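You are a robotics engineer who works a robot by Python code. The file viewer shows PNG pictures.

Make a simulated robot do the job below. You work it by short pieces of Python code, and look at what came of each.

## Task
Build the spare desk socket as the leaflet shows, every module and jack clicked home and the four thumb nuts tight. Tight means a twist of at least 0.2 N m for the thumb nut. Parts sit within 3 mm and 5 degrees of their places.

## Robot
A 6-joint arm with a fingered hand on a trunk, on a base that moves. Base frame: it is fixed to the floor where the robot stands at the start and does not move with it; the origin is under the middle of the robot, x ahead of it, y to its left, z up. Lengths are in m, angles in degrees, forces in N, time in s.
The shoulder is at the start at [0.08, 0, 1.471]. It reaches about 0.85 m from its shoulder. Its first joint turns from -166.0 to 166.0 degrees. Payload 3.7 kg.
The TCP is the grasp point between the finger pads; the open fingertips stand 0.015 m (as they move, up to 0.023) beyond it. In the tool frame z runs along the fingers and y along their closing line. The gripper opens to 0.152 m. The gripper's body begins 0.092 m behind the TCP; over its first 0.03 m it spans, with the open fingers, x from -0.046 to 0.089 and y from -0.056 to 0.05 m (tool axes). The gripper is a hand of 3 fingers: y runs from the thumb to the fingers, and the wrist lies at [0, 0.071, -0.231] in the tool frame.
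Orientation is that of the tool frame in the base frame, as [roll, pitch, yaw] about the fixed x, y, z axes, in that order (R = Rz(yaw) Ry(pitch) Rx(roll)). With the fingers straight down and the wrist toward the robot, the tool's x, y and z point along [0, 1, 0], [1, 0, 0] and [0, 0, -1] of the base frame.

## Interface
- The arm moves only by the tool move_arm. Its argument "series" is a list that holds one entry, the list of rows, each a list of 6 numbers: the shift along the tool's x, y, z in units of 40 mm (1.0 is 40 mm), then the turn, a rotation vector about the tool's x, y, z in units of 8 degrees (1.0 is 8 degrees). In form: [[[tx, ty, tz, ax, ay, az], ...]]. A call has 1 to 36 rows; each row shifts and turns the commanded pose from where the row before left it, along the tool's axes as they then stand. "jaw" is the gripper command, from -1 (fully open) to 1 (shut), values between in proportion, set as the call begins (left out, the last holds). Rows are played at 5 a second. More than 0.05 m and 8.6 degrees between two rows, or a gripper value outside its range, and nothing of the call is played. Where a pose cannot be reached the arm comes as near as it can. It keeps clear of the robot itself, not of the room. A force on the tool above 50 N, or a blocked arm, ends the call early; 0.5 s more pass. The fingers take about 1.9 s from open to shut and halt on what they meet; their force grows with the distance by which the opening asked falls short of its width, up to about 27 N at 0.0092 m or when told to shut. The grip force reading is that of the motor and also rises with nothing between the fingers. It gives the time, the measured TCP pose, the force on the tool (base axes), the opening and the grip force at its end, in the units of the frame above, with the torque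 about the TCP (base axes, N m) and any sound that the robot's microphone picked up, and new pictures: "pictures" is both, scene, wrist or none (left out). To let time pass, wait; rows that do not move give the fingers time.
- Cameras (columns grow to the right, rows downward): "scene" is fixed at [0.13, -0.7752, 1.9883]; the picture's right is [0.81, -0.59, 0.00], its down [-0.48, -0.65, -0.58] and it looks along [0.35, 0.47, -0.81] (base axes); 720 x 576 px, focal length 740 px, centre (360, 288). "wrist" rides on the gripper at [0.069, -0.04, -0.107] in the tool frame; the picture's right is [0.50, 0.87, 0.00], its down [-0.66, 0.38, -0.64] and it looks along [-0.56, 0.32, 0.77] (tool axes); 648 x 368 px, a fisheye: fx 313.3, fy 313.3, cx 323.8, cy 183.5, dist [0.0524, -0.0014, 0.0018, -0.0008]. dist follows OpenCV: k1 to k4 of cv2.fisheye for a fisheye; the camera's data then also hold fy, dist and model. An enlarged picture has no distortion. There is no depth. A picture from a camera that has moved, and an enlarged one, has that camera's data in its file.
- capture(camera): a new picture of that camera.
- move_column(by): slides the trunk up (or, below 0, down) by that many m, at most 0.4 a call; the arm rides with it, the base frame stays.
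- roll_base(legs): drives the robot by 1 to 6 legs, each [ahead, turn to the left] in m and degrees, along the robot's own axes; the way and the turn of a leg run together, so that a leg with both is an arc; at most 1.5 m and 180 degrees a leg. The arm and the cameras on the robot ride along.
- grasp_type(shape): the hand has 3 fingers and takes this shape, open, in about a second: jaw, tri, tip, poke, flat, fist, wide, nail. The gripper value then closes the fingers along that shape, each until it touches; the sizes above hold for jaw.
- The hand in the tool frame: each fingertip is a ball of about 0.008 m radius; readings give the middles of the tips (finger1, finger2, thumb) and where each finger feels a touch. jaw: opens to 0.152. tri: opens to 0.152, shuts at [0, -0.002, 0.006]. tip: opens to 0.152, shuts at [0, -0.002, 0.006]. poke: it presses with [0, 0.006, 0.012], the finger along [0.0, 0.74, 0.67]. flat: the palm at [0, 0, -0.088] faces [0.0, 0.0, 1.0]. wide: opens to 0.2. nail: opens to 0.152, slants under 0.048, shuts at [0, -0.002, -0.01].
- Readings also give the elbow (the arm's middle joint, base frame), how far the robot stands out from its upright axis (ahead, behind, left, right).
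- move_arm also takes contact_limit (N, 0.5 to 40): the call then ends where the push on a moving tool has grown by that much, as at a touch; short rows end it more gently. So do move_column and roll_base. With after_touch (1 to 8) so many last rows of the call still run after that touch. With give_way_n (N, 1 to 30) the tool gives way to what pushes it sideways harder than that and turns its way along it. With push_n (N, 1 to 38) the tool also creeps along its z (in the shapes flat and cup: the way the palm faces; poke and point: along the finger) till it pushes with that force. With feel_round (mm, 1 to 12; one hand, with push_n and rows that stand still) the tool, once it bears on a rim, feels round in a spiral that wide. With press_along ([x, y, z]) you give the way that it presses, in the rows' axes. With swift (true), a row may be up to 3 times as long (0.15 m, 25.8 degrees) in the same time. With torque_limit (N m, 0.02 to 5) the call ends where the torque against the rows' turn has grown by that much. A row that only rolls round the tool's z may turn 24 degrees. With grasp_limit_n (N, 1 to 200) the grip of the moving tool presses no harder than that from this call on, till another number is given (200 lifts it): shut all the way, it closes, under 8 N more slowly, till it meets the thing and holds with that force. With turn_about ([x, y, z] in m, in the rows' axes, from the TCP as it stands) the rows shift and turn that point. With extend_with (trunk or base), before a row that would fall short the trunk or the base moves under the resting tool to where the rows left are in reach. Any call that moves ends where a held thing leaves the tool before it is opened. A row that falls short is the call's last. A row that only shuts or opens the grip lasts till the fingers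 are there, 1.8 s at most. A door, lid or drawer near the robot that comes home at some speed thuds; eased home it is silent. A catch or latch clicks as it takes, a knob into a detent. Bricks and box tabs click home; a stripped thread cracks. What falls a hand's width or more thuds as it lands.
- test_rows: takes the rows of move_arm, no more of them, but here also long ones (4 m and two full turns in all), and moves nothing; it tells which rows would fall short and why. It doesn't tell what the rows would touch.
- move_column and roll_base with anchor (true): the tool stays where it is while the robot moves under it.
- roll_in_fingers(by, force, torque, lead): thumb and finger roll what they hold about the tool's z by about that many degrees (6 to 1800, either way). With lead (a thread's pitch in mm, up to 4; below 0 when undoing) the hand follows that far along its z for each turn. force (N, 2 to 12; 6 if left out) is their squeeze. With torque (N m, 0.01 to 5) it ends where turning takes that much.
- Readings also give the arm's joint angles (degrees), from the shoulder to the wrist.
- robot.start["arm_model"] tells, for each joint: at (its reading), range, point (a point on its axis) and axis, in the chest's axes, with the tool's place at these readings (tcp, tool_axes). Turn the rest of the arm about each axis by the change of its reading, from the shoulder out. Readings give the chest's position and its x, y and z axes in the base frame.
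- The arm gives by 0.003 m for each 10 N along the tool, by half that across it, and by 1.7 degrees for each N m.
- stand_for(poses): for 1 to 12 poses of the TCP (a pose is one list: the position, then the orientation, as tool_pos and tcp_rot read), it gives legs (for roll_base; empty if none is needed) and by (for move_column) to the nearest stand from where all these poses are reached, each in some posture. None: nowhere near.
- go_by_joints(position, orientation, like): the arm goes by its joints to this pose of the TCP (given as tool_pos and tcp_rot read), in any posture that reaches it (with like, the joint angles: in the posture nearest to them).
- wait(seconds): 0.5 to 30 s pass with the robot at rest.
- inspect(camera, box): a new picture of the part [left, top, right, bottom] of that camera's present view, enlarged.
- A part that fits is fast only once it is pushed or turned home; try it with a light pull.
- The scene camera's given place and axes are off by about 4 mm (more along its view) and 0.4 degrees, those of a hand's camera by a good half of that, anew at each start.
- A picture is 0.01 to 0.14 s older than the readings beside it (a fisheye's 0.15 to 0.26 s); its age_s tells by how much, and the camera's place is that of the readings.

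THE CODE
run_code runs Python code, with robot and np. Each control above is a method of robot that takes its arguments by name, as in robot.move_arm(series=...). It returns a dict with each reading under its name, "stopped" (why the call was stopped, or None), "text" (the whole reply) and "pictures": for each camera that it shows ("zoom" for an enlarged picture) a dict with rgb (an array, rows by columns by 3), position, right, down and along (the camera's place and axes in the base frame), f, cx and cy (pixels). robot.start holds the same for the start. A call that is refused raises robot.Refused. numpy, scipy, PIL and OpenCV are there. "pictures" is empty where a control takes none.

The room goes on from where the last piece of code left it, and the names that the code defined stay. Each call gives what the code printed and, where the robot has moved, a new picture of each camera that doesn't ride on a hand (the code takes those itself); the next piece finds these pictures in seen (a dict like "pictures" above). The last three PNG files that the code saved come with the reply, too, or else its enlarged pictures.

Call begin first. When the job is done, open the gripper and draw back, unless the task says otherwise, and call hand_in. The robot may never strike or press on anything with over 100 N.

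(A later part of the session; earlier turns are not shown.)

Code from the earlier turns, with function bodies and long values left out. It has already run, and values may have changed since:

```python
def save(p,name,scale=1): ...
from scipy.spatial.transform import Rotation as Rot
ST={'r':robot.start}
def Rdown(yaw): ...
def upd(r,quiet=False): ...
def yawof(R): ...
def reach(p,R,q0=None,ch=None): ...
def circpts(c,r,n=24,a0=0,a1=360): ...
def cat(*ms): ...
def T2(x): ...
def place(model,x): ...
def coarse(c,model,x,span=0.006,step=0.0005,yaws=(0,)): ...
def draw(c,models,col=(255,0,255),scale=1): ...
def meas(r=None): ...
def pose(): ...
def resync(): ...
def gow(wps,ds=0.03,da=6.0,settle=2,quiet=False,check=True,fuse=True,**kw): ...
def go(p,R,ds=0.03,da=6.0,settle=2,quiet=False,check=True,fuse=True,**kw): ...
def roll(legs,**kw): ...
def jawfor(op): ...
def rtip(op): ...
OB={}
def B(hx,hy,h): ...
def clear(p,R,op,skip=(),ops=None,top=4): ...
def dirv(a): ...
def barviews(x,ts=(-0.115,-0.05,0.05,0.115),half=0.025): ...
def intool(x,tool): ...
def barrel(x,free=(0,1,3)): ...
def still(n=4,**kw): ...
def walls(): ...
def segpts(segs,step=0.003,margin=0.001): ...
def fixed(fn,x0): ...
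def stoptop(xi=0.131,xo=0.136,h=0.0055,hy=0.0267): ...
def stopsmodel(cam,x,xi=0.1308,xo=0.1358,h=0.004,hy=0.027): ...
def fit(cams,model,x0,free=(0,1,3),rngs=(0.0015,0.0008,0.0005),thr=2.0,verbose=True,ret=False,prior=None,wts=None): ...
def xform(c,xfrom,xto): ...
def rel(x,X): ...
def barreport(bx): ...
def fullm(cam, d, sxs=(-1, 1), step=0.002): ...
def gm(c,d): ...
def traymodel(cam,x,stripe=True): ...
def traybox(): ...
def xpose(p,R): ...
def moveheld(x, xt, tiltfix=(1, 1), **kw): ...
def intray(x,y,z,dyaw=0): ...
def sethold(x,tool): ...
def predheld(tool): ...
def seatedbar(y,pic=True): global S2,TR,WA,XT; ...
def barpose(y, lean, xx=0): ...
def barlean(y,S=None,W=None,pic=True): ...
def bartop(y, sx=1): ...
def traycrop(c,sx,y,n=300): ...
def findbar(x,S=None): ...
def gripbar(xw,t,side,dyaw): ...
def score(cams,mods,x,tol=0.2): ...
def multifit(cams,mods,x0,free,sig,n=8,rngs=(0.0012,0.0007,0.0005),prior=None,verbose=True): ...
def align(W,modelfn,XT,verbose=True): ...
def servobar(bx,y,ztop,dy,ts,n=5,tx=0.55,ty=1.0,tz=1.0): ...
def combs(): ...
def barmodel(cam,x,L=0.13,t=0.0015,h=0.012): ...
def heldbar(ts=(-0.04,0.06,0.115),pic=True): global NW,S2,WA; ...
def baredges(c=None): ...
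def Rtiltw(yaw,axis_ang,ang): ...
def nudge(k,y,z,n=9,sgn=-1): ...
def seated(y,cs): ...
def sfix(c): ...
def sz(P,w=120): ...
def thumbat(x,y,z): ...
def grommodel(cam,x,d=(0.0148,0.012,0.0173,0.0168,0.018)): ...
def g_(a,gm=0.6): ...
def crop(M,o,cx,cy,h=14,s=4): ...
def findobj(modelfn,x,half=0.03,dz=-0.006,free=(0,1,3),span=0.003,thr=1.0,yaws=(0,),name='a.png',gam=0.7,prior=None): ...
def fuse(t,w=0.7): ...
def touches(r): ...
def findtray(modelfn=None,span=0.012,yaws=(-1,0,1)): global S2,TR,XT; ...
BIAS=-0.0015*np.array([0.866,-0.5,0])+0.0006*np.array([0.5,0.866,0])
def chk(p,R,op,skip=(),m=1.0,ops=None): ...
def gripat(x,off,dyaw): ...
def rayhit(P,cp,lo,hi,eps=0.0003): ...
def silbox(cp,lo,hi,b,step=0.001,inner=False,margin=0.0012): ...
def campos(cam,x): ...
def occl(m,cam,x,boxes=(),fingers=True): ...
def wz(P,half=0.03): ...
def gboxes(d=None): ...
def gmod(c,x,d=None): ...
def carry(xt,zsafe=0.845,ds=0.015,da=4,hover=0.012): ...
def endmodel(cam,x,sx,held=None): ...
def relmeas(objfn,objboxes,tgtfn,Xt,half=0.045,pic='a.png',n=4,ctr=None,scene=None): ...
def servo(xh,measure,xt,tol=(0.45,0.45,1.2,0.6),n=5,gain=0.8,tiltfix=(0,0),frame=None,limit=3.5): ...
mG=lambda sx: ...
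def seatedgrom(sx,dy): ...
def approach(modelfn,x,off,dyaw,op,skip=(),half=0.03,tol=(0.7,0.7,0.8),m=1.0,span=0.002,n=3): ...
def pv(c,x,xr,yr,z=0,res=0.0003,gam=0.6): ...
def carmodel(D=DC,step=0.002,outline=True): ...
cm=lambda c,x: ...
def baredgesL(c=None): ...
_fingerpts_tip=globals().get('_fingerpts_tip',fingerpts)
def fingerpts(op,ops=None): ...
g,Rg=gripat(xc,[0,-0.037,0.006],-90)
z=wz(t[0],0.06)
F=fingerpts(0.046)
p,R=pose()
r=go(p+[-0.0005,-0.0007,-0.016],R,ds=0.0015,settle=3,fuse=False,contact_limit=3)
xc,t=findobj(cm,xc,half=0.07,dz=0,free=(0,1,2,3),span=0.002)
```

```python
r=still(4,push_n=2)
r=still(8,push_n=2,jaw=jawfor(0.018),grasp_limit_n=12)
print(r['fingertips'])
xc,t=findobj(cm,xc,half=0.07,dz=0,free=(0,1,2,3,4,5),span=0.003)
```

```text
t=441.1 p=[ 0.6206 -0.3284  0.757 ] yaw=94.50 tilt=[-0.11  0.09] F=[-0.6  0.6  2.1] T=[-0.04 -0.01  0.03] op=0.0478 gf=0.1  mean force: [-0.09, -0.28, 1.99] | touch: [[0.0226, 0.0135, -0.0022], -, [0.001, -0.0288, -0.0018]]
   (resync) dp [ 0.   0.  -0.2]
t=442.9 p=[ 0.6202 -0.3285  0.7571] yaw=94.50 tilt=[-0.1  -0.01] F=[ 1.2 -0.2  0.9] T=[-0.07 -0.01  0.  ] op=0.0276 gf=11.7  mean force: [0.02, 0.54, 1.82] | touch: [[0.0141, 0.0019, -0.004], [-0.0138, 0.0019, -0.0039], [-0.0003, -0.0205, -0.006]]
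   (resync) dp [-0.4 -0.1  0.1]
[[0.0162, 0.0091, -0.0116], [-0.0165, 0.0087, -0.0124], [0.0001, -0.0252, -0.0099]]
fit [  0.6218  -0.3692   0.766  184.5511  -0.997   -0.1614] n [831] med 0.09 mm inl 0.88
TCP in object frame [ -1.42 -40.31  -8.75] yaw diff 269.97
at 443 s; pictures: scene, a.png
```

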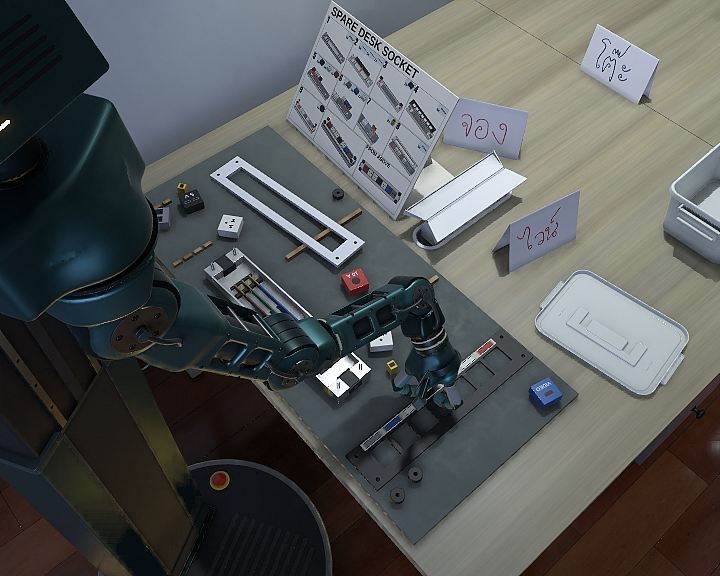

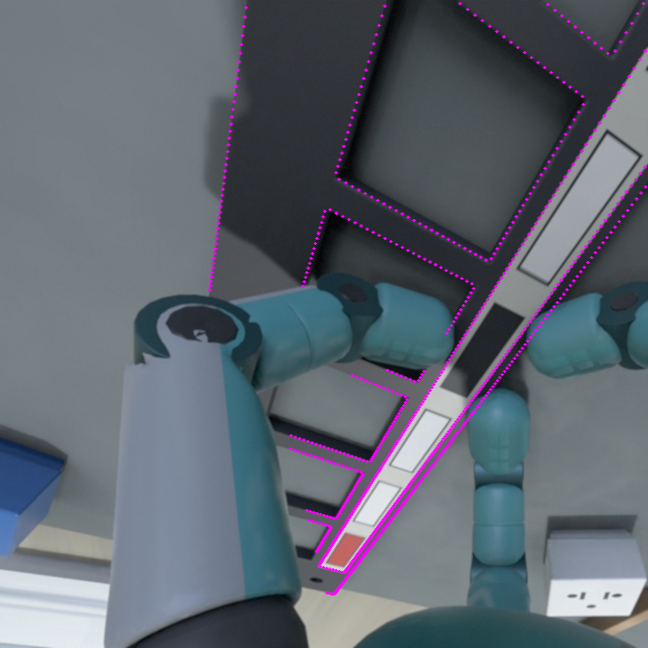

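```python
p,R=pose()
r=go(p+[0,0,0.008],R,ds=0.002,settle=4,fuse=False)
print(r['fingertips'])
def fitany(z,x0,mf,rxs=(-12,-8,-4,0,4),dzs=(0,0.003,0.006),span=0.005):
    best=None
    for rx in rxs:
      for dz in dzs:
        x=np.array(x0,float);x[4]+=rx;x[2]+=dz
        mm=occl(mf(step=0.004),z,x)
        x=coarse(z,mm,x,span,0.001)
        x=fit([z],mm,x,free=(0,1,2,3,4,5),rngs=(0.002,0.001,0.0005),thr=1.0,verbose=False);s=score([z],[mm],x)
        if best is None or s>best[0]: best=(s,x)
    x=best[1];return fit([z],occl(mf(step=0.0015),z,x),x,free=(0,1,2,3,4,5),rngs=(0.0007,0.0005),thr=1.0)
z=wz(xc[:3],0.07);x=fitany(z,xc,carmodel)
save(draw(dict(z,rgb=g_(z['rgb'],0.7)),place(cm(z,x),x)),'b.png')
```

```text
t=444.6 p=[ 0.6203 -0.3285  0.7659] yaw=94.50 tilt=[-0.11  0.09] F=[ 0.3 -0.5 -0.7] T=[-0.04  0.02 -0.03] op=0.0263 gf=12.4  mean force: [-0.38, -0.49, -0.07] | touch: [[0.0126, 0.0014, -0.0039], [-0.0112, 0.0023, -0.0047], [-0.0005, -0.0205, -0.0043]]
   dp [0.1 0.  0.8] dr [ 0.1   0.01 -0.  ]
[[0.0147, 0.0086, -0.0115], [-0.0146, 0.0091, -0.0121], [-0.0005, -0.0249, -0.0095]]
fit [  0.6223  -0.3701   0.7698 184.4737  -5.2145  -0.145 ] n [820] med 0.08 mm inl 0.88
at 445 s; pictures: scene, b.png
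```

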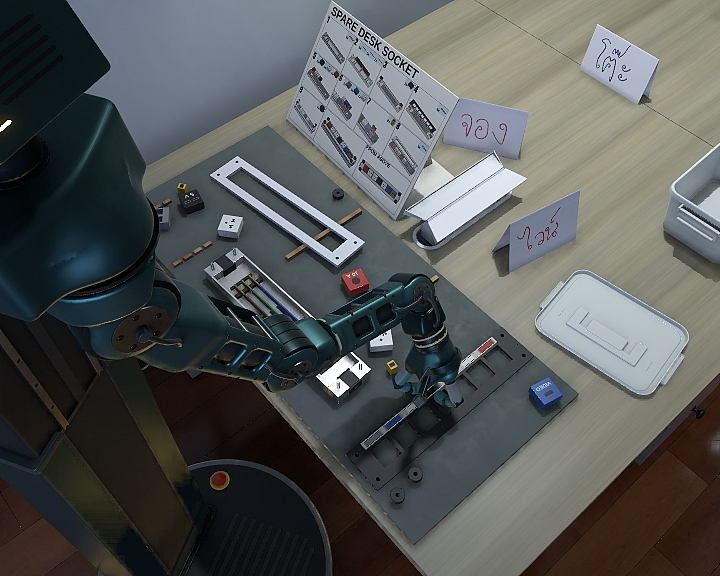

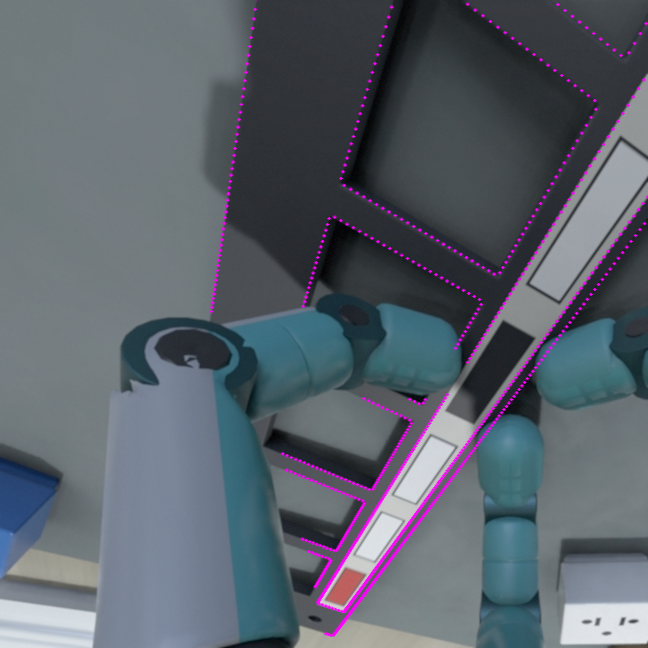

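```python
for i in range(3):
    p,R=pose()
    r=go(p+[0,0,0.004],R,ds=0.002,settle=3,fuse=False)
    if r['stopped']: break
    z=wz(x[:3],0.07);x=fitany(z,x,carmodel,rxs=(-4,-2,0),dzs=(0.002,0.004),span=0.003)
    print('low edge above mat',round((x[2]-0.766+0.042*np.sin(np.radians(x[4])))*1000,1),r['fingertips'])
    if x[4]<-13: break
save(draw(dict(z,rgb=g_(z['rgb'],0.7)),place(cm(z,x),x)),'b.png')
```

```text
t=445.7 p=[ 0.6208 -0.3289  0.7694] yaw=94.50 tilt=[-0.11  0.09] F=[ 0.1 -0.9 -0.4] T=[-0.03  0.01 -0.01] op=0.0257 gf=12.0  mean force: [0.02, -0.21, -0.26] | touch: [[0.0119, 0.0006, -0.0053], [-0.0116, 0.0015, -0.005], [0.0, -0.0211, -0.0024]]
   dp [ 0.6 -0.4  0.3] dr [ 0.1   0.01 -0.  ]
fit [  0.6218  -0.3714   0.7719 184.5509  -7.8401  -0.1259] n [819] med 0.08 mm inl 0.87
low edge above mat 0.2 [[0.0147, 0.0086, -0.0115], [-0.0154, 0.0092, -0.0131], [-0.0005, -0.0249, -0.0095]]
t=446.8 p=[ 0.6195 -0.3286  0.7737] yaw=94.50 tilt=[-0.11  0.09] F=[-0.5 -0.9 -1.1] T=[-0.05  0.    0.01] op=0.0254 gf=11.7  mean force: [-0.2, -0.31, -0.63] | touch: [[0.0111, 0.0009, -0.0059], [-0.011, 0.0008, -0.0067], [0.0, -0.0204, -0.0024]]
   dp [-0.7 -0.1  0.6] dr [ 0.1   0.01 -0.  ]
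fit [  0.6212  -0.3708   0.7738 184.553  -10.5917  -0.2028] n [812] med 0.08 mm inl 0.87
low edge above mat 0.1 [[0.0142, 0.0073, -0.013], [-0.014, 0.0077, -0.0138], [-0.0005, -0.0249, -0.0095]]
t=447.9 p=[ 0.6191 -0.3289  0.7769] yaw=94.50 tilt=[-0.11  0.09] F=[ 0.5 -0.3 -1.4] T=[-0.02 -0.04  0.02] op=0.0248 gf=12.1  mean force: [-0.16, -0.08, -0.62] | touch: [[0.01, 0.0002, -0.0061], [-0.0104, -0.0004, -0.0076], [-0.0007, -0.0207, -0.0004]]
   dp [-1.1 -0.4 -0.2] dr [ 0.1   0.01 -0.  ]
fit [  0.6215  -0.3713   0.7759 184.5137 -13.8895  -0.1999] n [798] med 0.09 mm inl 0.86
low edge above mat -0.2 [[0.0138, 0.0072, -0.0136], [-0.0127, 0.0079, -0.0138], [-0.0005, -0.0247, -0.0078]]
at 448 s; pictures: scene, b.png
```

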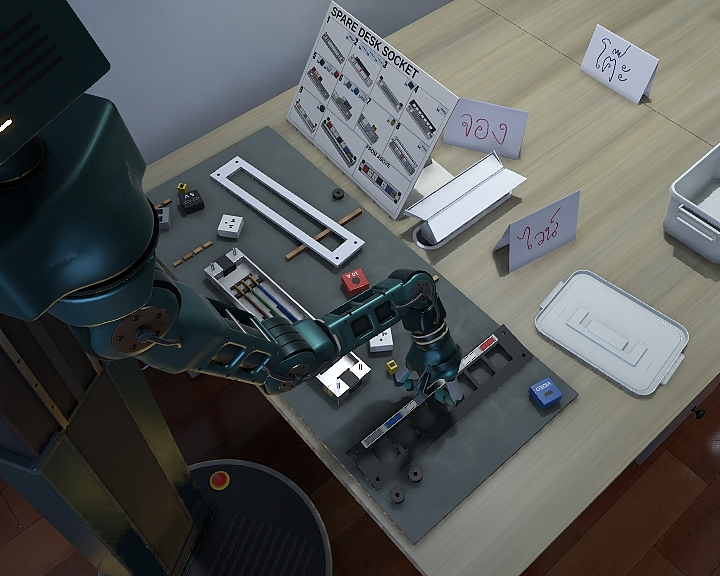

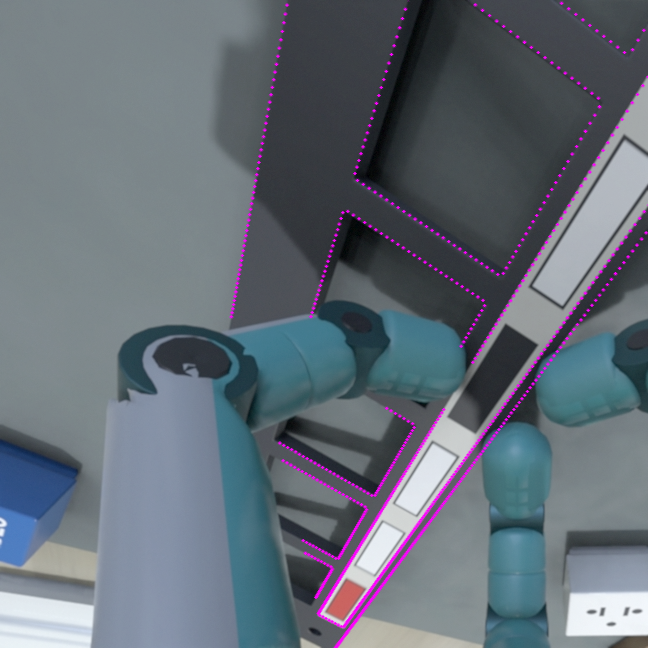

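```python
p,R=pose()
r=go(p+[0,0.006,-0.0185],R,ds=0.003,settle=2,fuse=False,contact_limit=3)
r=still(5,jaw=jawfor(0.042))
p,R=pose();r=go(p+[0,0,0.035],R,ds=0.006,settle=2,contact_limit=3)
x0=np.array([0.6215,-0.365,0.766,184.5,0,0])
xc,t=findobj(cm,x0,half=0.08,dz=0,free=(0,1,2,3),span=0.008);fuse(t)
# nuts
def nutmodel(step=0.001,R=0.013,hr=0.0034):
    a=np.radians(np.arange(13)*30);V=np.stack([R*np.cos(a),R*np.sin(a),0*a],1)
    return cat(segpts([(V[i],V[i+1]) for i in range(12)],step),circpts((0,0,0),hr,16))
NUT={}
for n,q in (('nut3',(0.495,-0.444)),('nut4',(0.447,-0.454))):
    c=sz([q[0],q[1],0.77]);xx=np.array([q[0],q[1],0.7725,0,0,0])
    xx=coarse(c,nutmodel(),xx,0.01,0.0005,yaws=range(0,30,5));xx=fit([c],nutmodel(),xx,thr=1.0);NUT[n]=xx
    OB[n]=(xx[:4].copy(),B(0.012,0.012,0.012));print(n,np.round(rel(xx,xc)[0]*1000,1))
save(draw(dict(c,rgb=g_(c['rgb'],0.7)),[place(nutmodel(),v) for v in NUT.values()]+[place(carmodel(),xc)]),'b.png')
for ps in (154.4,34.4):
    print(ps,reach([0.622,-0.405,0.757],Rdown(ps)),reach([0.622,-0.44,0.775],Rdown(ps)))
```

```text
t=450.1 p=[ 0.6204 -0.3224  0.7616] yaw=94.40 tilt=[ 0.11 -0.09] F=[ 0.4 -0.1 -0.4] T=[-0.11 -0.05 -0.06] op=0.0243 gf=11.8 STOP:stopped in row 9: the force on the tool changed by as much as was asked; the commanded pose now lies on the row's line, as far along as the tool got mean force: [-1.47, -0.19, 2.24] | touch: [[0.0128, 0.0016, -0.0041], -, [0.005, -0.0188, -0.0022]] | stopped in row 9: the force on the tool changed by as much as was asked; the commanded pose now lies on the row's line, as far along as the tool got
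   (resync) dp [0.2 0.1 3. ]
t=451.9 p=[ 0.6203 -0.3223  0.7615] yaw=94.50 tilt=[0.1  0.01] F=[ 0.  -0.5 -0.1] T=[-0.01  0.01  0.  ] op=0.0413 gf=0.0  mean force: [-0.09, -0.04, 0.15]
   dp [-0.1  0.1 -0.1] dr [0.1  0.01 0.1 ]
t=453.9 p=[ 0.62   -0.3227  0.7963] yaw=94.50 tilt=[ 0. -0.] F=[ 0.4  1.  -0.3] T=[0.01 0.01 0.01] op=0.0413 gf=0.1  mean force: [-0.06, 0.01, 0.36]
   dp [-0.4 -0.3 -0.3] dr [0.09 0.11 0.1 ]
fit [  0.6249  -0.3641   0.7659 184.513    0.       0.    ] n [446] med 0.30 mm inl 0.51
TCP in object frame [  1.61 -40.98  30.15] yaw diff 269.96
fit [ 0.4953 -0.4434  0.7725 10.6258  0.      0.    ] n [69] med 0.19 mm inl 0.71
nut3 [135.4  68.9   6.6]
fit [ 0.4477 -0.454   0.7725 29.0217  0.      0.    ] n [70] med 0.16 mm inl 0.54
nut4 [183.7  75.7   6.6]
154.4 (array([ -40.4413,   15.7265,    0.    ,   68.7591,   -9.3378,  -45.3151, -165.4341]), np.float64(0.058483140465649584)) (array([ -35.5262,   17.1126,    0.    ,   70.6537,   -4.6946,  -47.9783, -172.    ]), np.float64(2.6170792734001695))
34.4 (array([-45.0293,  49.2659,   0.    ,  14.    , -27.0754, -85.0524, -35.682 ]), np.float64(56.518929490616244)) (array([-41.174 ,  50.4559,   0.    ,  14.    , -28.9636, -86.3569, -39.8817]), np.float64(43.76247093536148))
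at 454 s; pictures: scene, a.png, b.png
```

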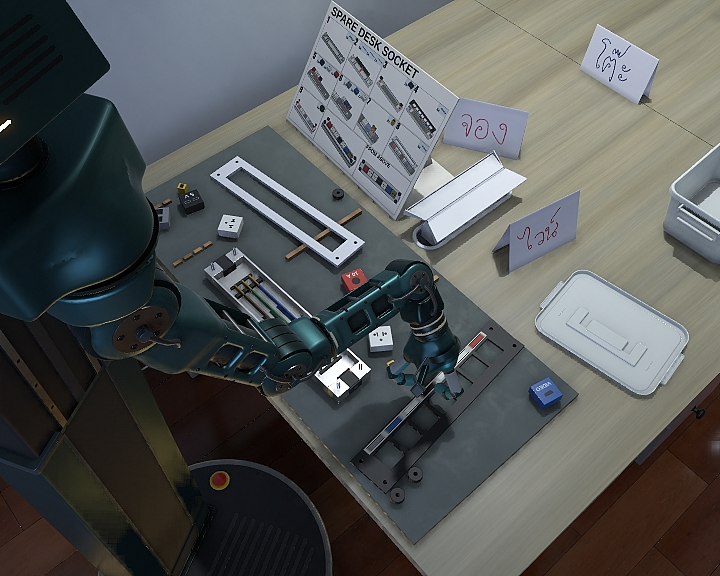

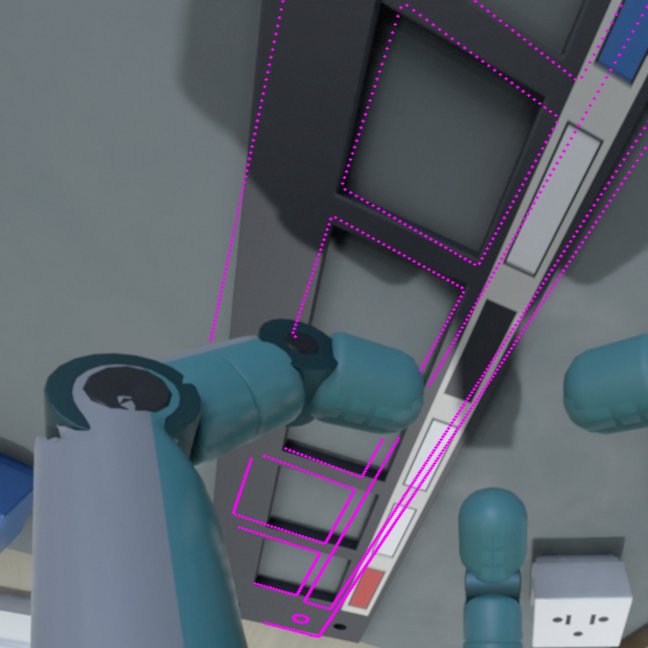

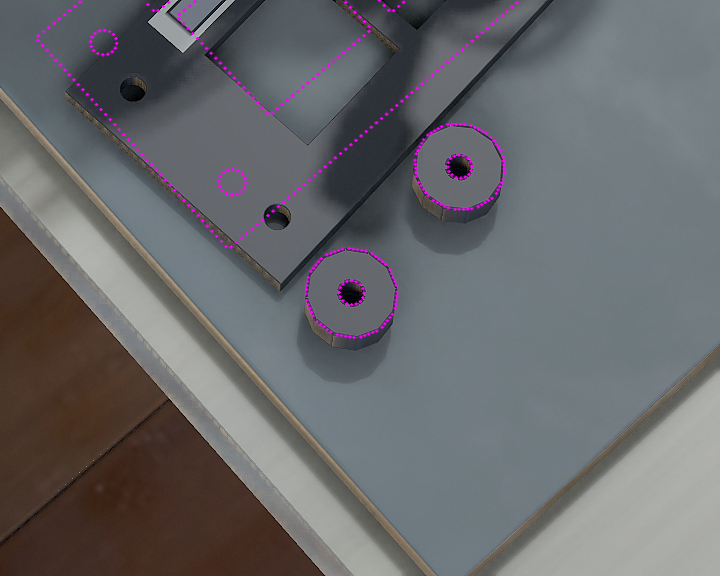

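```python
def findcar(x0,yaws=range(-8,9),span=0.012,z=0.766):
    cs=[sz(x0[:3]+T2(x0)[1]@[s,0,0]) for s in (0.13,-0.13)]
    m=carmodel(step=0.003);k=m[0][:,0]>0.06;mm=(m[0][k]-[0.15,0,0],m[1][k])
    x=np.array(x0,float);x[:3]+=T2(x)[1]@[0.15,0,0]
    x=coarse(cs[0],mm,x,span,0.001,yaws=yaws);x=fit([cs[0]],mm,x,thr=1.0,verbose=False);x[:3]-=T2(x)[1]@[0.15,0,0]
    x=fit(cs,carmodel(),x,rngs=(0.002,0.001,0.0005),thr=1.0)
    save(np.hstack([draw(dict(c,rgb=g_(c['rgb'],0.7)),place(carmodel(),x)) for c in cs]),'b.png');return x
xc=findcar(np.array([0.624,-0.366,0.7662,189,0,0]),yaws=np.arange(-3,3.1,0.5))
OB['carrier']=(xc[:4].copy(),B(0.1995,0.042,0.006))
for n in NUT: print(n,np.round(rel(NUT[n],xc)[0]*1000,1))
# thumb outside the plain rail, pair in the windows beside the rib at x=72
g,Rg=gripat(xc,[0.072,0.0235,0.008],-90);print(g,yawof(Rg),clear(g-[0,0,0.016],Rg,0.04,skip=('carrier',)),reach(g-[0,0,0.016],Rg))
r=go(g+[0,0,0.02],Rg,jaw=jawfor(0.040),quiet=True)
xc,t=findobj(cm,xc,half=0.07,dz=0,free=(0,1,2,3),span=0.003,name=None);fuse(t)
g,Rg=gripat(xc,[0.072,0.0235,0.003],-90);r=go(g,Rg,ds=0.006,settle=3,fuse=False,contact_limit=3)
def findpart(mf,x,ctr,half=0.06,free=(0,1,2,3),span=0.002,name='a.png',prior=None):
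    c=wz(x[:3]+T2(x)[1]@np.array(ctr),half)
    if span: x=coarse(c,mf(c,x),x,span,span/10)
    x=fit([c],mf(c,x),x,free=free,rngs=(0.0012,0.0007,0.0005),thr=1.0,prior=prior)
    if name: save(draw(dict(c,rgb=g_(c['rgb'],0.7)),place(mf(c,x),x)),name)
    t=c['tool'];print('TCP in object frame',np.round(T2(x)[1].T@(t[0]-x[:3])*1000,2),'yaw diff %.2f'%((yawof(t[1])-x[3])%360))
    return x,t
xc,t=findpart(cm,xc,[0.072,0.01,0]);fuse(t,1.0)
```

```text
fit [  0.6238  -0.3615   0.7662 190.3769   0.       0.    ] n [655, 625] med 0.12 mm inl 0.82
nut3 [141.2  57.4   6.3]
nut4 [189.8  59.3   6.3]
[ 0.558  -0.3962  0.7742] 100.37692893506798 [(39.8, 'nut3', 'f1'), (71.1, 'nut4', 'f1'), (78.9, 'jack1', 'f2'), (111.6, 'tray', 'f1')] (array([ -47.2454,   11.3637,    0.    ,   75.2999,  -38.9443,  -75.4147, -102.4794]), np.float64(0.005841393958091289))
fit [  0.6254  -0.3619   0.7652 190.1925   0.       0.    ] n [1006] med 0.08 mm inl 0.90
TCP in object frame [71.6  20.19 28.63] yaw diff 269.77
t=457.0 p=[ 0.5589 -0.3974  0.769 ] yaw=100.50 tilt=[-0.04  0.2 ] F=[-0.7  0.2 -0.1] T=[-0.01 -0.01  0.03] op=0.0399 gf=0.0  mean force: [-0.19, 0.13, 0.17]
   dp [-0.6 -1.   0.8] dr [0.2  0.04 0.31]
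fit [  0.6242  -0.3622   0.7662 190.4855   0.       0.    ] n [658] med 0.07 mm inl 0.96
TCP in object frame [70.46 22.98  2.73] yaw diff 270.08
at 457 s; pictures: scene, b.png, a.png
```

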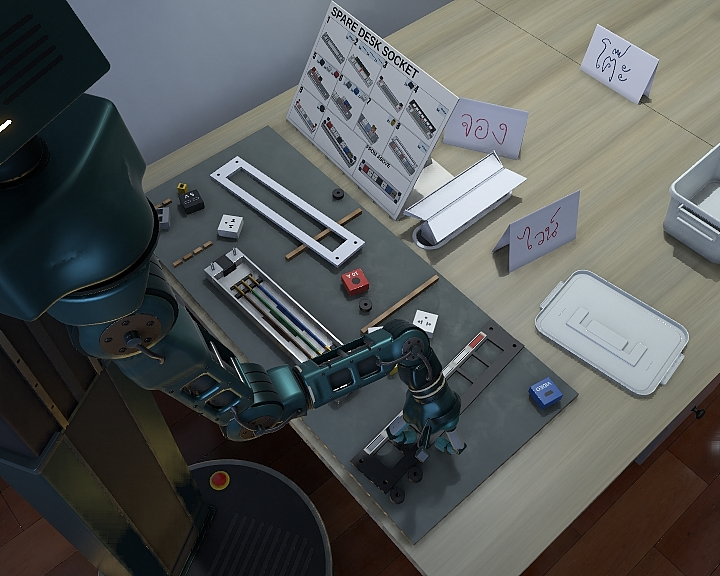

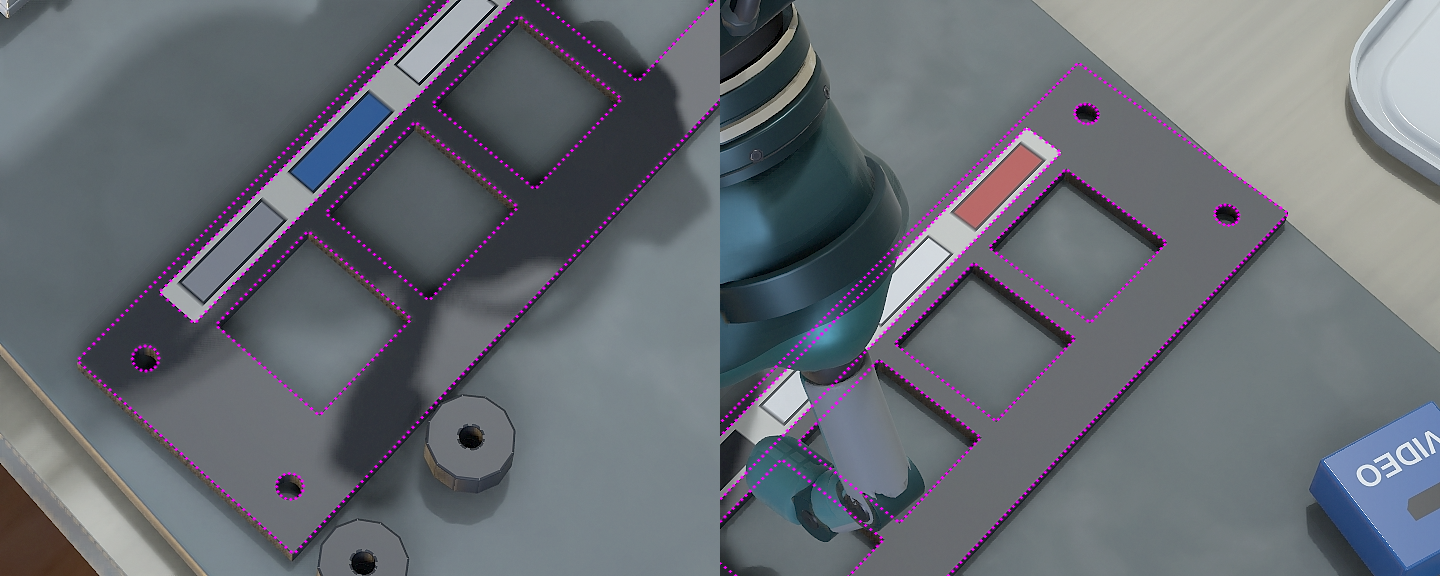

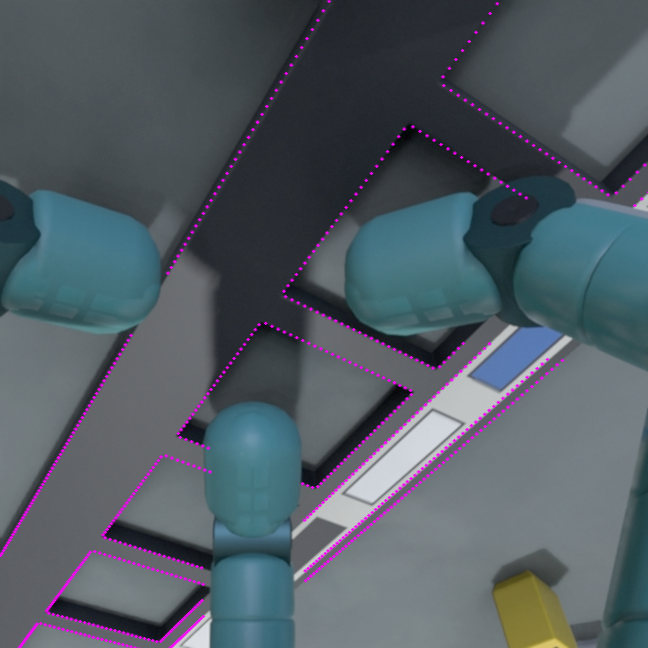

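```python
p,R=pose()
r=go(p+[0,0,-0.012],R,ds=0.0015,settle=2,fuse=False,contact_limit=3)
xc,t=findpart(cm,xc,[0.072,0.01,0],name=None)
zz=(T2(xc)[1].T@(t[0]-xc[:3]))[2];assert zz<-0.006
r=still(8,jaw=jawfor(0.018),grasp_limit_n=8);print(r['fingertips'])
xc,t=findpart(cm,xc,[0.072,0.01,0],free=(0,1,2,3,4,5),span=0.004,name=None);sethold(xc,t)
def rotabout(p,R,c,ax,deg):
    M=Rot.from_rotvec(np.radians(deg)*np.array(ax)).as_matrix();return c+M@(p-c),M@R
o,Rc=T2(np.r_[xc[:4],0,0]);hinge=np.r_[(o+Rc@[0,-0.042,0])[:2],0.760]
p,R=pose();p2,R2=rotabout(p,R,hinge,Rc[:,0],6.5)
r=go(p2,R2,ds=0.002,da=1.5,settle=3,fuse=False)
z=wz(predheld(meas())[:3]+Rc@[0.072,0.01,0],0.06);x=fitany(z,predheld(z['tool']),carmodel,rxs=(-3,0,3),dzs=(-0.002,0,0.002),span=0.003)
save(draw(dict(z,rgb=g_(z['rgb'],0.7)),place(cm(z,x),x)),'a.png')
```

```text
t=459.4 p=[ 0.5589 -0.3965  0.7577] yaw=100.50 tilt=[0.06 0.21] F=[ 0.5 -0.6  0.7] T=[-0.03  0.    0.01] op=0.0400 gf=0.1 STOP:stopped in row 9: the force on the tool changed by as much as was asked; the commanded pose now lies on the row's line, as far along as the tool got touch: [-, [-0.0216, 0.0098, -0.001], [-0.0003, -0.0276, -0.0019]] | stopped in row 9: the force on the tool changed by as much as was asked; the commanded pose now lies on the row's line, as far along as the tool got
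   (resync) dp [-0.2  1.1  0.8]
fit [  0.6242  -0.3617   0.7654 190.3884   0.       0.    ] n [834] med 0.08 mm inl 0.90
TCP in object frame [70.5  22.96 -7.62] yaw diff 270.09
t=461.1 p=[ 0.5588 -0.3962  0.758 ] yaw=100.50 tilt=[-0.02  0.1 ] F=[-0.2  0.2  1.4] T=[-0.07  0.02  0.01] op=0.0306 gf=7.6  mean force: [0.13, 0.57, 1.15] | touch: [[0.0154, 0.003, -0.0038], [-0.0159, 0.0025, -0.0039], [-0.0009, -0.0194, -0.0071]]
   dp [-0.1  0.3  0.3] dr [-0.12  0.08 -0.  ]
[[0.0181, 0.0108, -0.0117], [-0.0183, 0.0093, -0.0128], [-0.0002, -0.023, -0.0105]]
fit [  0.6242  -0.3618   0.7654 190.3899   0.2068  -0.0426] n [761] med 0.06 mm inl 0.89
TCP in object frame [70.5  22.59 -7.39] yaw diff 270.08
t=463.1 p=[ 0.558  -0.3961  0.7669] yaw=100.29 tilt=[ 1.22 -6.17] F=[ 0.3  0.4 -1.4] T=[-0.02 -0.01  0.  ] op=0.0279 gf=7.7  mean force: [-0.23, 0.06, -1.04] | touch: [[0.0128, 0.0028, -0.0032], [-0.014, 0.0031, -0.0041], [0.0003, -0.0187, -0.0028]]
   dp [-0.9  0.2  1.9] dr [ 0.   -0.01 -0.21]
fit [   0.6237   -0.362     0.7699 -169.5551    4.2561    0.0068] n [731] med 0.07 mm inl 0.87
at 463 s; pictures: scene, a.png
```

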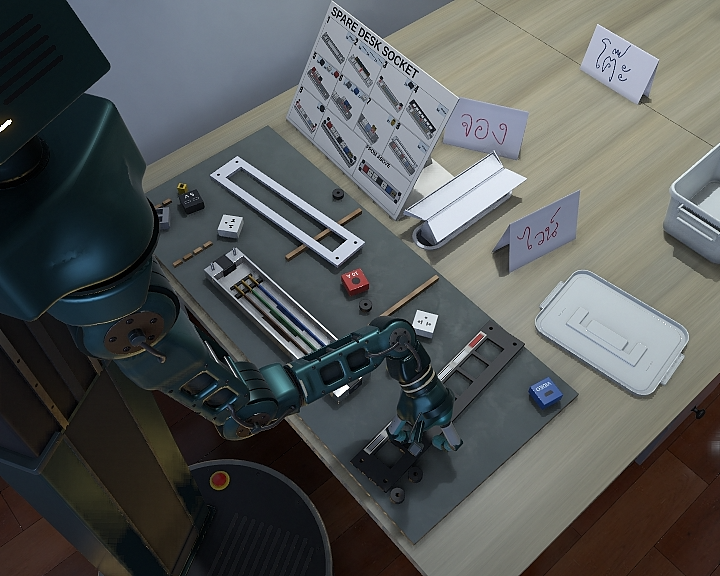

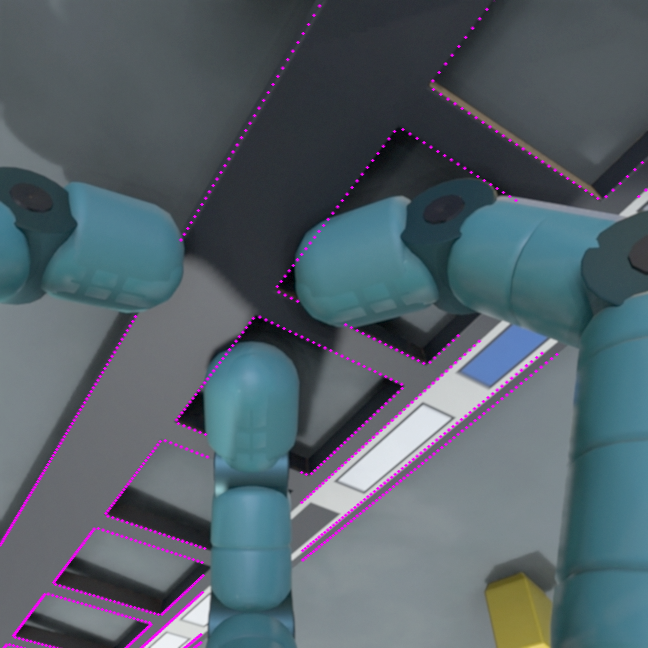

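```python
def under(x,pts):
    o,R=T2(x);out=[]
    for q in pts: out.append(round(((o+R@np.r_[q,-0.006])[2]-0.7598)*1000,1))
    return out
for i in range(2):
    sethold(x,z['tool'])
    p,R=pose();p2,R2=rotabout(p,R,hinge,Rc[:,0],5)
    p2=p2+[0,0,0.001]
    r=go(p2,R2,ds=0.002,da=1.5,settle=3,fuse=False)
    if r['stopped']: break
    z=wz(predheld(meas())[:3]+Rc@[0.072,0.01,0],0.06);x=fitany(z,predheld(z['tool']),carmodel,rxs=(-2,0,2),dzs=(-0.002,0,0.002),span=0.003)
    print(under(x,[(-.1995,-.042),(.1995,-.042),(.14,0.009),(.14,0.042),(-.1995,.042)]),np.round(T2(x)[1].T@(z['tool'][0]-x[:3])*1000,1))
save(draw(dict(z,rgb=g_(z['rgb'],0.7)),place(cm(z,x),x)),'a.png')
```

```text
t=464.6 p=[ 0.5582 -0.3966  0.7727] yaw=100.52 tilt=[  1.93 -10.96] F=[-0.2 -0.1 -1. ] T=[-0.03  0.03  0.02] op=0.0278 gf=8.1  mean force: [0.14, 0.25, -1.08] | touch: [[0.014, 0.0026, -0.0038], [-0.0135, 0.004, -0.0038], [0.0003, -0.0188, -0.0026]]
   dp [-0.5 -0.9  1.1] dr [ 0.07  0.19 -0.02]
fit [   0.6228   -0.3619    0.7742 -169.4683    9.6275   -0.4068] n [678] med 0.08 mm inl 0.85
[np.float64(0.0), np.float64(2.8), np.float64(11.0), np.float64(16.5), np.float64(14.1)] [70.5 22.  -5.7]
t=466.1 p=[ 0.559  -0.3941  0.7791] yaw=100.54 tilt=[  3.15 -15.77] F=[-0.8 -0.1 -0.6] T=[-0.02 -0.01 -0.01] op=0.0278 gf=8.4  mean force: [0.03, -0.16, -1.56] | touch: [[0.0136, 0.0029, -0.0037], [-0.014, 0.0036, -0.0037], [0.0003, -0.0185, -0.0039]]
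   dp [0.5 0.3 1. ] dr [ 0.02 -0.13  0.08]
fit [   0.6241   -0.3589    0.7777 -169.414    15.0123   -0.3822] n [668] med 0.07 mm inl 0.88
[np.float64(-0.1), np.float64(2.6), np.float64(15.4), np.float64(23.9), np.float64(21.7)] [70.4 22.  -5.6]
at 466 s; pictures: scene, a.png
```

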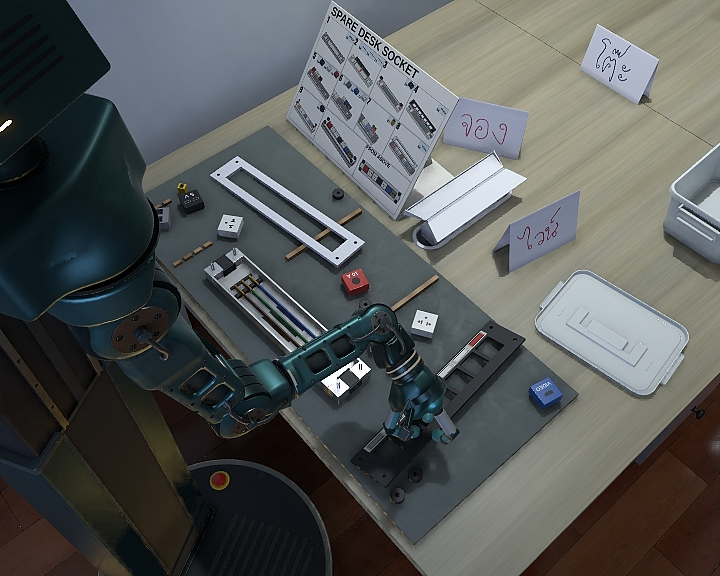

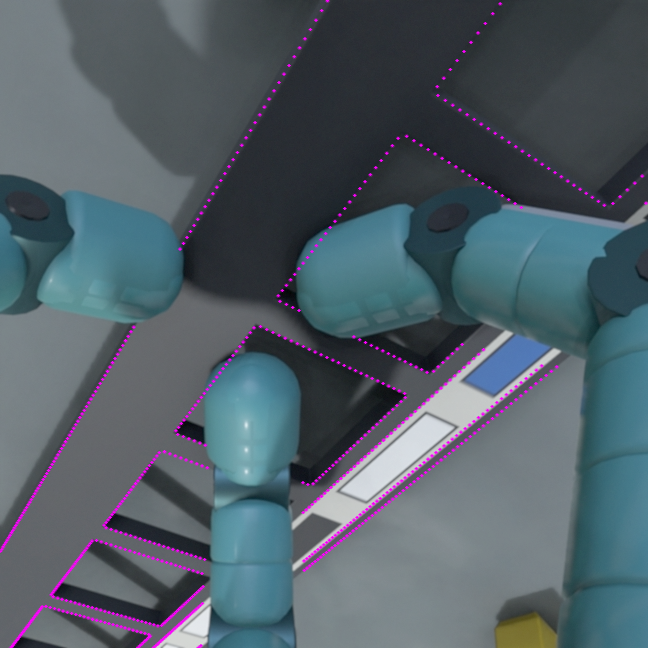

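```python
sethold(x,z['tool'])
o,Rx_=T2(x);corner=o+Rx_@[-0.1995,-0.042,-0.006]
p,R=pose();wps=[rotabout(p,R,corner,[0,0,1],a) for a in (2.2,4.4,6.6)]
r=gow(wps,ds=0.003,da=1,settle=3,fuse=False)
z=wz(predheld(meas())[:3]+Rc@[0.072,0.01,0],0.06);x=fitany(z,predheld(z['tool']),carmodel,rxs=(-2,0,2),dzs=(-0.002,0,0.002),span=0.003)
print(under(x,[(-.1995,-.042),(.1995,-.042),(.14,0.009),(.14,0.042),(-.1995,.042)]),np.round(T2(x)[1].T@(z['tool'][0]-x[:3])*1000,1))
for n in NUT: print(n,np.round(rel(NUT[n],x)[0]*1000,1))
c=sz([0.48,-0.44,0.77]);save(draw(dict(c,rgb=g_(c['rgb'],0.7)),[place(nutmodel(),v) for v in NUT.values()]+[place(carmodel(),x)]),'b.png')
```

```text
t=469.2 p=[ 0.5722 -0.4222  0.7802] yaw=107.03 tilt=[  4.64 -15.5 ] F=[ 0.6  0.6 -1.3] T=[-0.03  0.01  0.02] op=0.0276 gf=7.7  mean force: [0.01, -0.12, -1.41] | touch: [[0.0145, 0.0033, -0.004], [-0.0137, 0.003, -0.0042], [0.0003, -0.0188, -0.0029]]
   dp [-0.7  0.8  2.1] dr [-0.14  0.13 -0.12]
fit [   0.6326   -0.3812    0.7788 -162.9698   15.3816   -0.5998] n [706] med 0.07 mm inl 0.86
[np.float64(-0.0), np.float64(4.1), np.float64(17.0), np.float64(25.8), np.float64(22.3)] [70.4 21.9 -5.5]
nut3 [149.4  16.7 -12.7]
nut4 [198.   12.9 -12.2]
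at 469 s; pictures: scene, b.png
```

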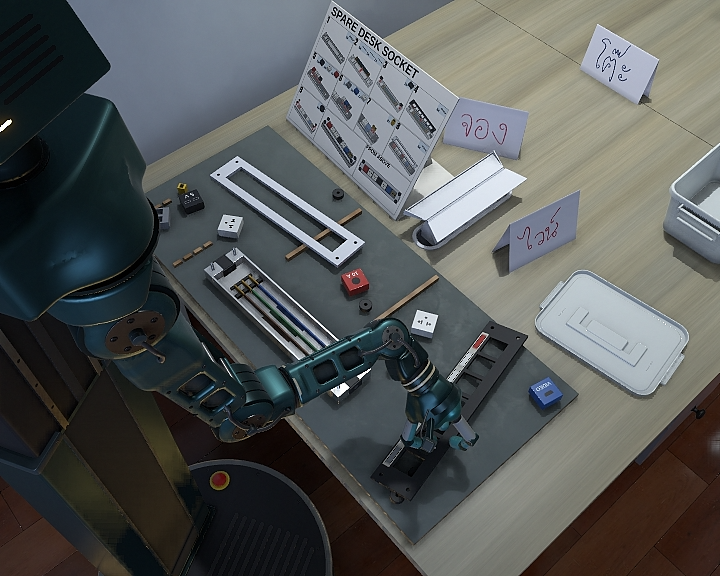

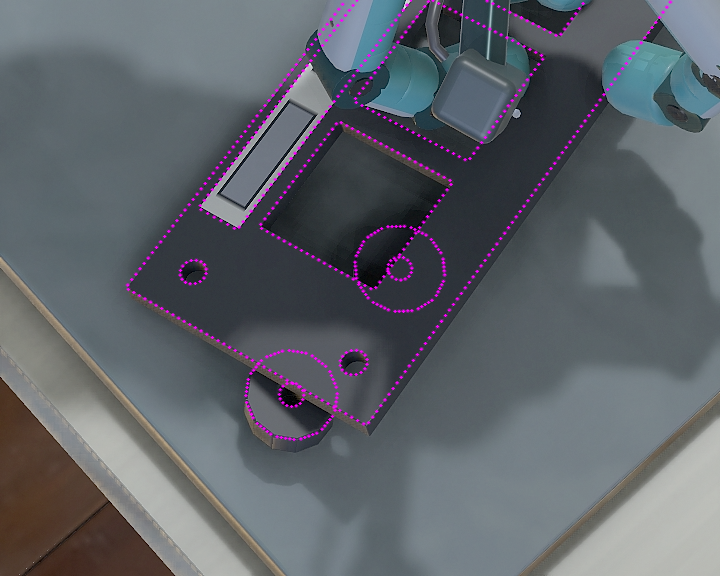

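```python
sethold(x,z['tool']);fuse(z['tool'],1.0)
def about(x,q,xnew):
    # pose xnew shifted so that local point q stays where it is in x
    o,R=T2(x);o2,R2=T2(xnew);y=np.array(xnew,float);y[:3]=o+R@np.array(q)-R2@np.array(q);return y
q=[-0.1995,-0.042,-0.006]
x1=about(x,q,[0,0,0,x[3],7.5,-1.6]);x2=about(x,q,[0,0,0,x[3],0.5,-2.3])
moveheld(x,x1,ds=0.002,da=1.5,settle=0);moveheld(x1,x2,ds=0.002,da=1.5,settle=3,contact_limit=3)
z=wz(predheld(meas())[:3]+Rc@[0.072,0.01,0],0.06);x=fitany(z,predheld(z['tool']),carmodel,rxs=(-2,0,2),dzs=(-0.002,0,0.002),span=0.003)
print(under(x,[(-.1995,-.042),(.1995,-.042),(.137,0.02),(-.1995,.042)]))
```

```text
t=470.7 p=[ 0.5732 -0.4253  0.7762] yaw=107.43 tilt=[ 1.61 -8.16] F=[-0.2 -0.7 -0.3] T=[0.01 0.   0.  ] op=0.0273 gf=7.9  touch: [[0.0141, 0.0039, -0.004], [-0.0137, 0.0027, -0.0042], [-0.0006, -0.019, -0.0027]]
   dp [ 0.7 -0.3  0. ] dr [ 0.29 -0.11  0.38]
t=472.5 p=[ 0.5737 -0.4264  0.7721] yaw=107.35 tilt=[-1.4 -1.9] F=[0.2 0.2 2.4] T=[-0.01 -0.01  0.01] op=0.0275 gf=8.0  mean force: [0.05, -0.78, 1.01] | touch: [[0.0133, 0.0029, -0.0042], [-0.0135, 0.0017, -0.004], [0.0, -0.0183, -0.0037]]
   dp [ 0.9 -0.4  0.4] dr [0.11 0.14 0.35]
fit [   0.6345   -0.3846    0.7746 -162.8049   -0.3753   -2.267 ] n [651] med 0.09 mm inl 0.82
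[np.float64(1.2), np.float64(16.9), np.float64(14.1), np.float64(0.6)]
at 473 s; pictures: scene, 787_zoom.png
```

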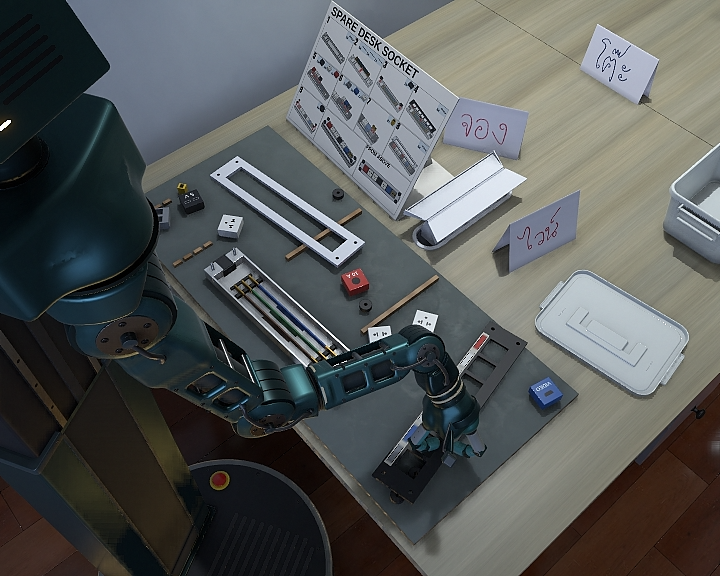

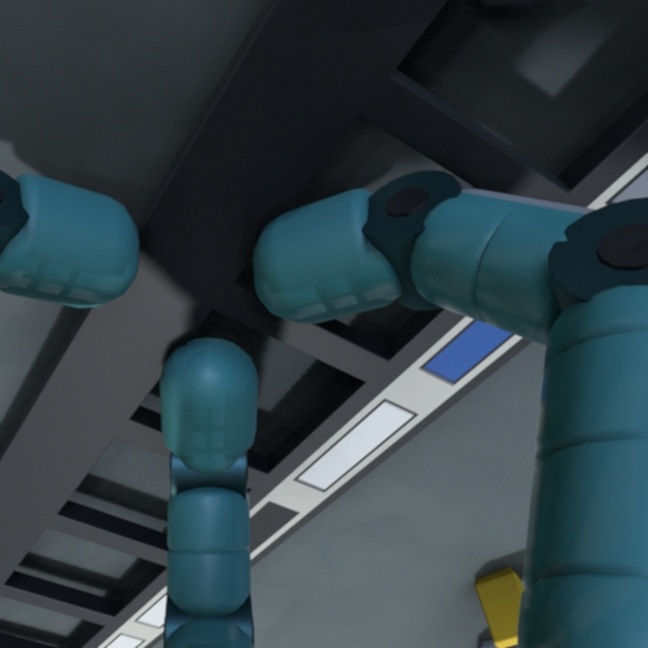

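```python
r=still(5,jaw=jawfor(0.039))
p,R=pose();r=go(p+[0,0,0.012],R,ds=0.003,settle=1,contact_limit=3);assert not r['stopped']
xc=x.copy();xc[3]%=360
g,Rg=gripat(xc,[0,-0.0165,0.045],-90)
r=gow([(p+[0,0,0.05],R),(g,Rg)],ds=0.012,quiet=True)
r=upd(robot.grasp_type(shape='tip'));resync()
r=still(4,jaw=jawfor(0.134),quiet=True)
xc,t=findobj(cm,xc,half=0.09,dz=0,free=(0,1,2,3,4,5),span=0.004);fuse(t)
OB['carrier']=(xc[:6].copy(),B(0.1995,0.042,0.006))
```

```text
t=474.7 p=[ 0.5736 -0.4265  0.7717] yaw=107.35 tilt=[-1.4 -1.9] F=[ 1.2 -0.6  0. ] T=[ 0.01  0.   -0.01] op=0.0392 gf=0.1  mean force: [-0.15, -0.18, 0.2]
   dp [ 0.8 -0.5 -0. ] dr [0.11 0.14 0.35]
t=475.9 p=[ 0.5729 -0.4262  0.7837] yaw=107.35 tilt=[-1.4 -1.9] F=[ 0.3  0.4 -0.1] T=[ 0.01  0.01 -0.01] op=0.0392 gf=0.0  
   dp [ 0.1 -0.2 -0. ] dr [0.11 0.14 0.35]
t=479.5 p=[ 0.6305 -0.3672  0.8171] yaw=107.20 tilt=[ 0.13 -0.07] F=[-0.3 -0.1 -0.6] T=[ 0.    0.   -0.02] op=0.1466 gf=0.2  
fit [  0.6346  -0.3864   0.7752 197.4026  -0.9122  -2.6434] n [1235] med 0.10 mm inl 0.81
TCP in object frame [  0.05 -20.18  41.55] yaw diff 269.79
at 481 s; pictures: scene, a.png
```

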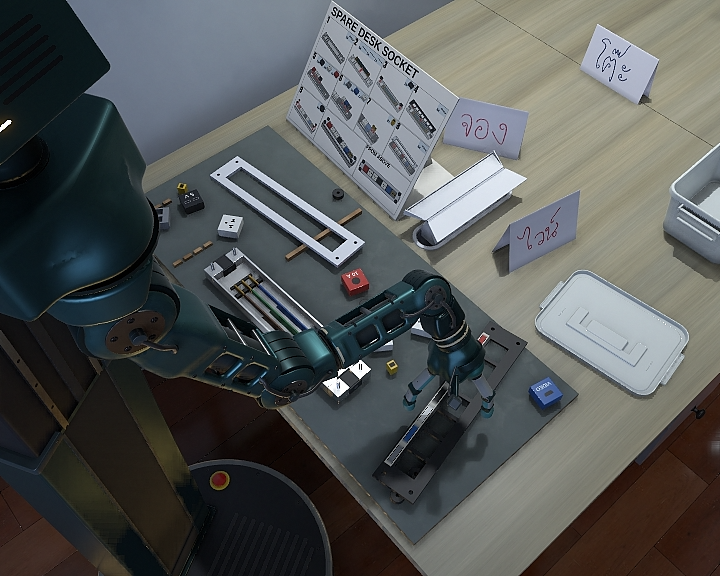

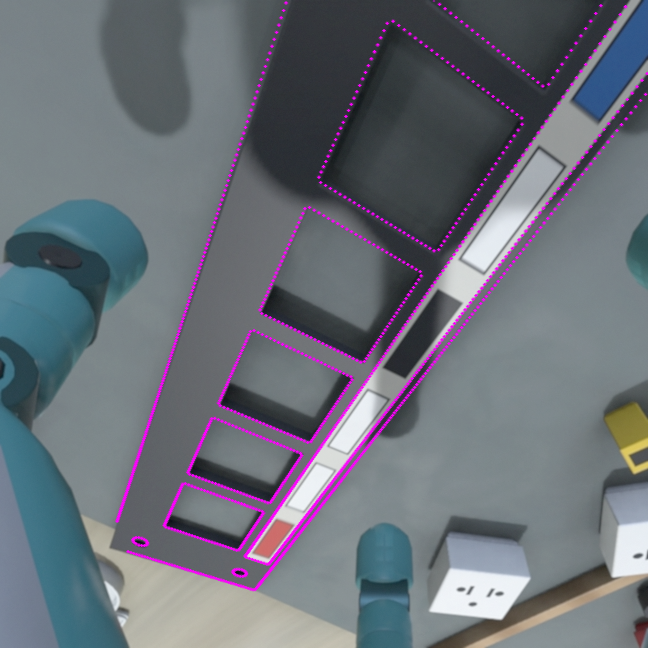

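```python
def gripat6(x,off,dyaw):
    o,Rx=T2(x);R=Rx@Rdown(dyaw);return o+Rx@np.array(off)+R@BIAS,R
xq=xc.copy();xq[4]=0;xq[5]=-2.4
g,Rg=gripat6(xq,[0,-0.0165,0.014],-90);r=go(g,Rg,ds=0.008,settle=3,fuse=False,contact_limit=3)
xc,t=findobj(cm,xc,half=0.08,dz=0,free=(0,1,2,3,4,5),span=0.002,name=None);fuse(t,1.0)
xq=xc.copy();xq[4]=0;xq[5]=-2.4
g,Rg=gripat6(xq,[0,-0.0165,0.003],-90);r=go(g,Rg,ds=0.002,settle=3,fuse=False,contact_limit=2.5)
xc,t=findobj(cm,xc,half=0.08,dz=0,free=(0,1,2,3,4,5),span=0.002)
```

```text
t=483.2 p=[ 0.6294 -0.3686  0.7914] yaw=107.09 tilt=[-2.16 -0.46] F=[-0.5 -0.4 -0.5] T=[-0.03 -0.02 -0.02] op=0.1338 gf=0.0  mean force: [0.05, -0.12, 0.07]
   dp [-1.4  0.4  2.3] dr [ 0.25 -0.13 -0.31]
fit [  0.6334  -0.3857   0.7751 197.3365  -0.7864  -2.6146] n [1133] med 0.08 mm inl 0.82
TCP in object frame [ -0.01 -17.22  15.86] yaw diff 269.72
t=485.4 p=[ 0.6288 -0.3683  0.7776] yaw=107.50 tilt=[-2.45 -0.88] F=[ 0.2 -0.1 -0.3] T=[-0.02  0.03  0.01] op=0.1338 gf=0.0  mean force: [0.02, 0.33, 0.1]
   dp [-0.4  0.1 -0.4] dr [-0.16  0.16  0.17]
fit [  0.6338  -0.3858   0.7743 197.2439  -0.8246  -2.3213] n [1166] med 0.12 mm inl 0.75
TCP in object frame [ -0.88 -17.68   3.24] yaw diff 270.33
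at 485 s; pictures: scene, a.png
```

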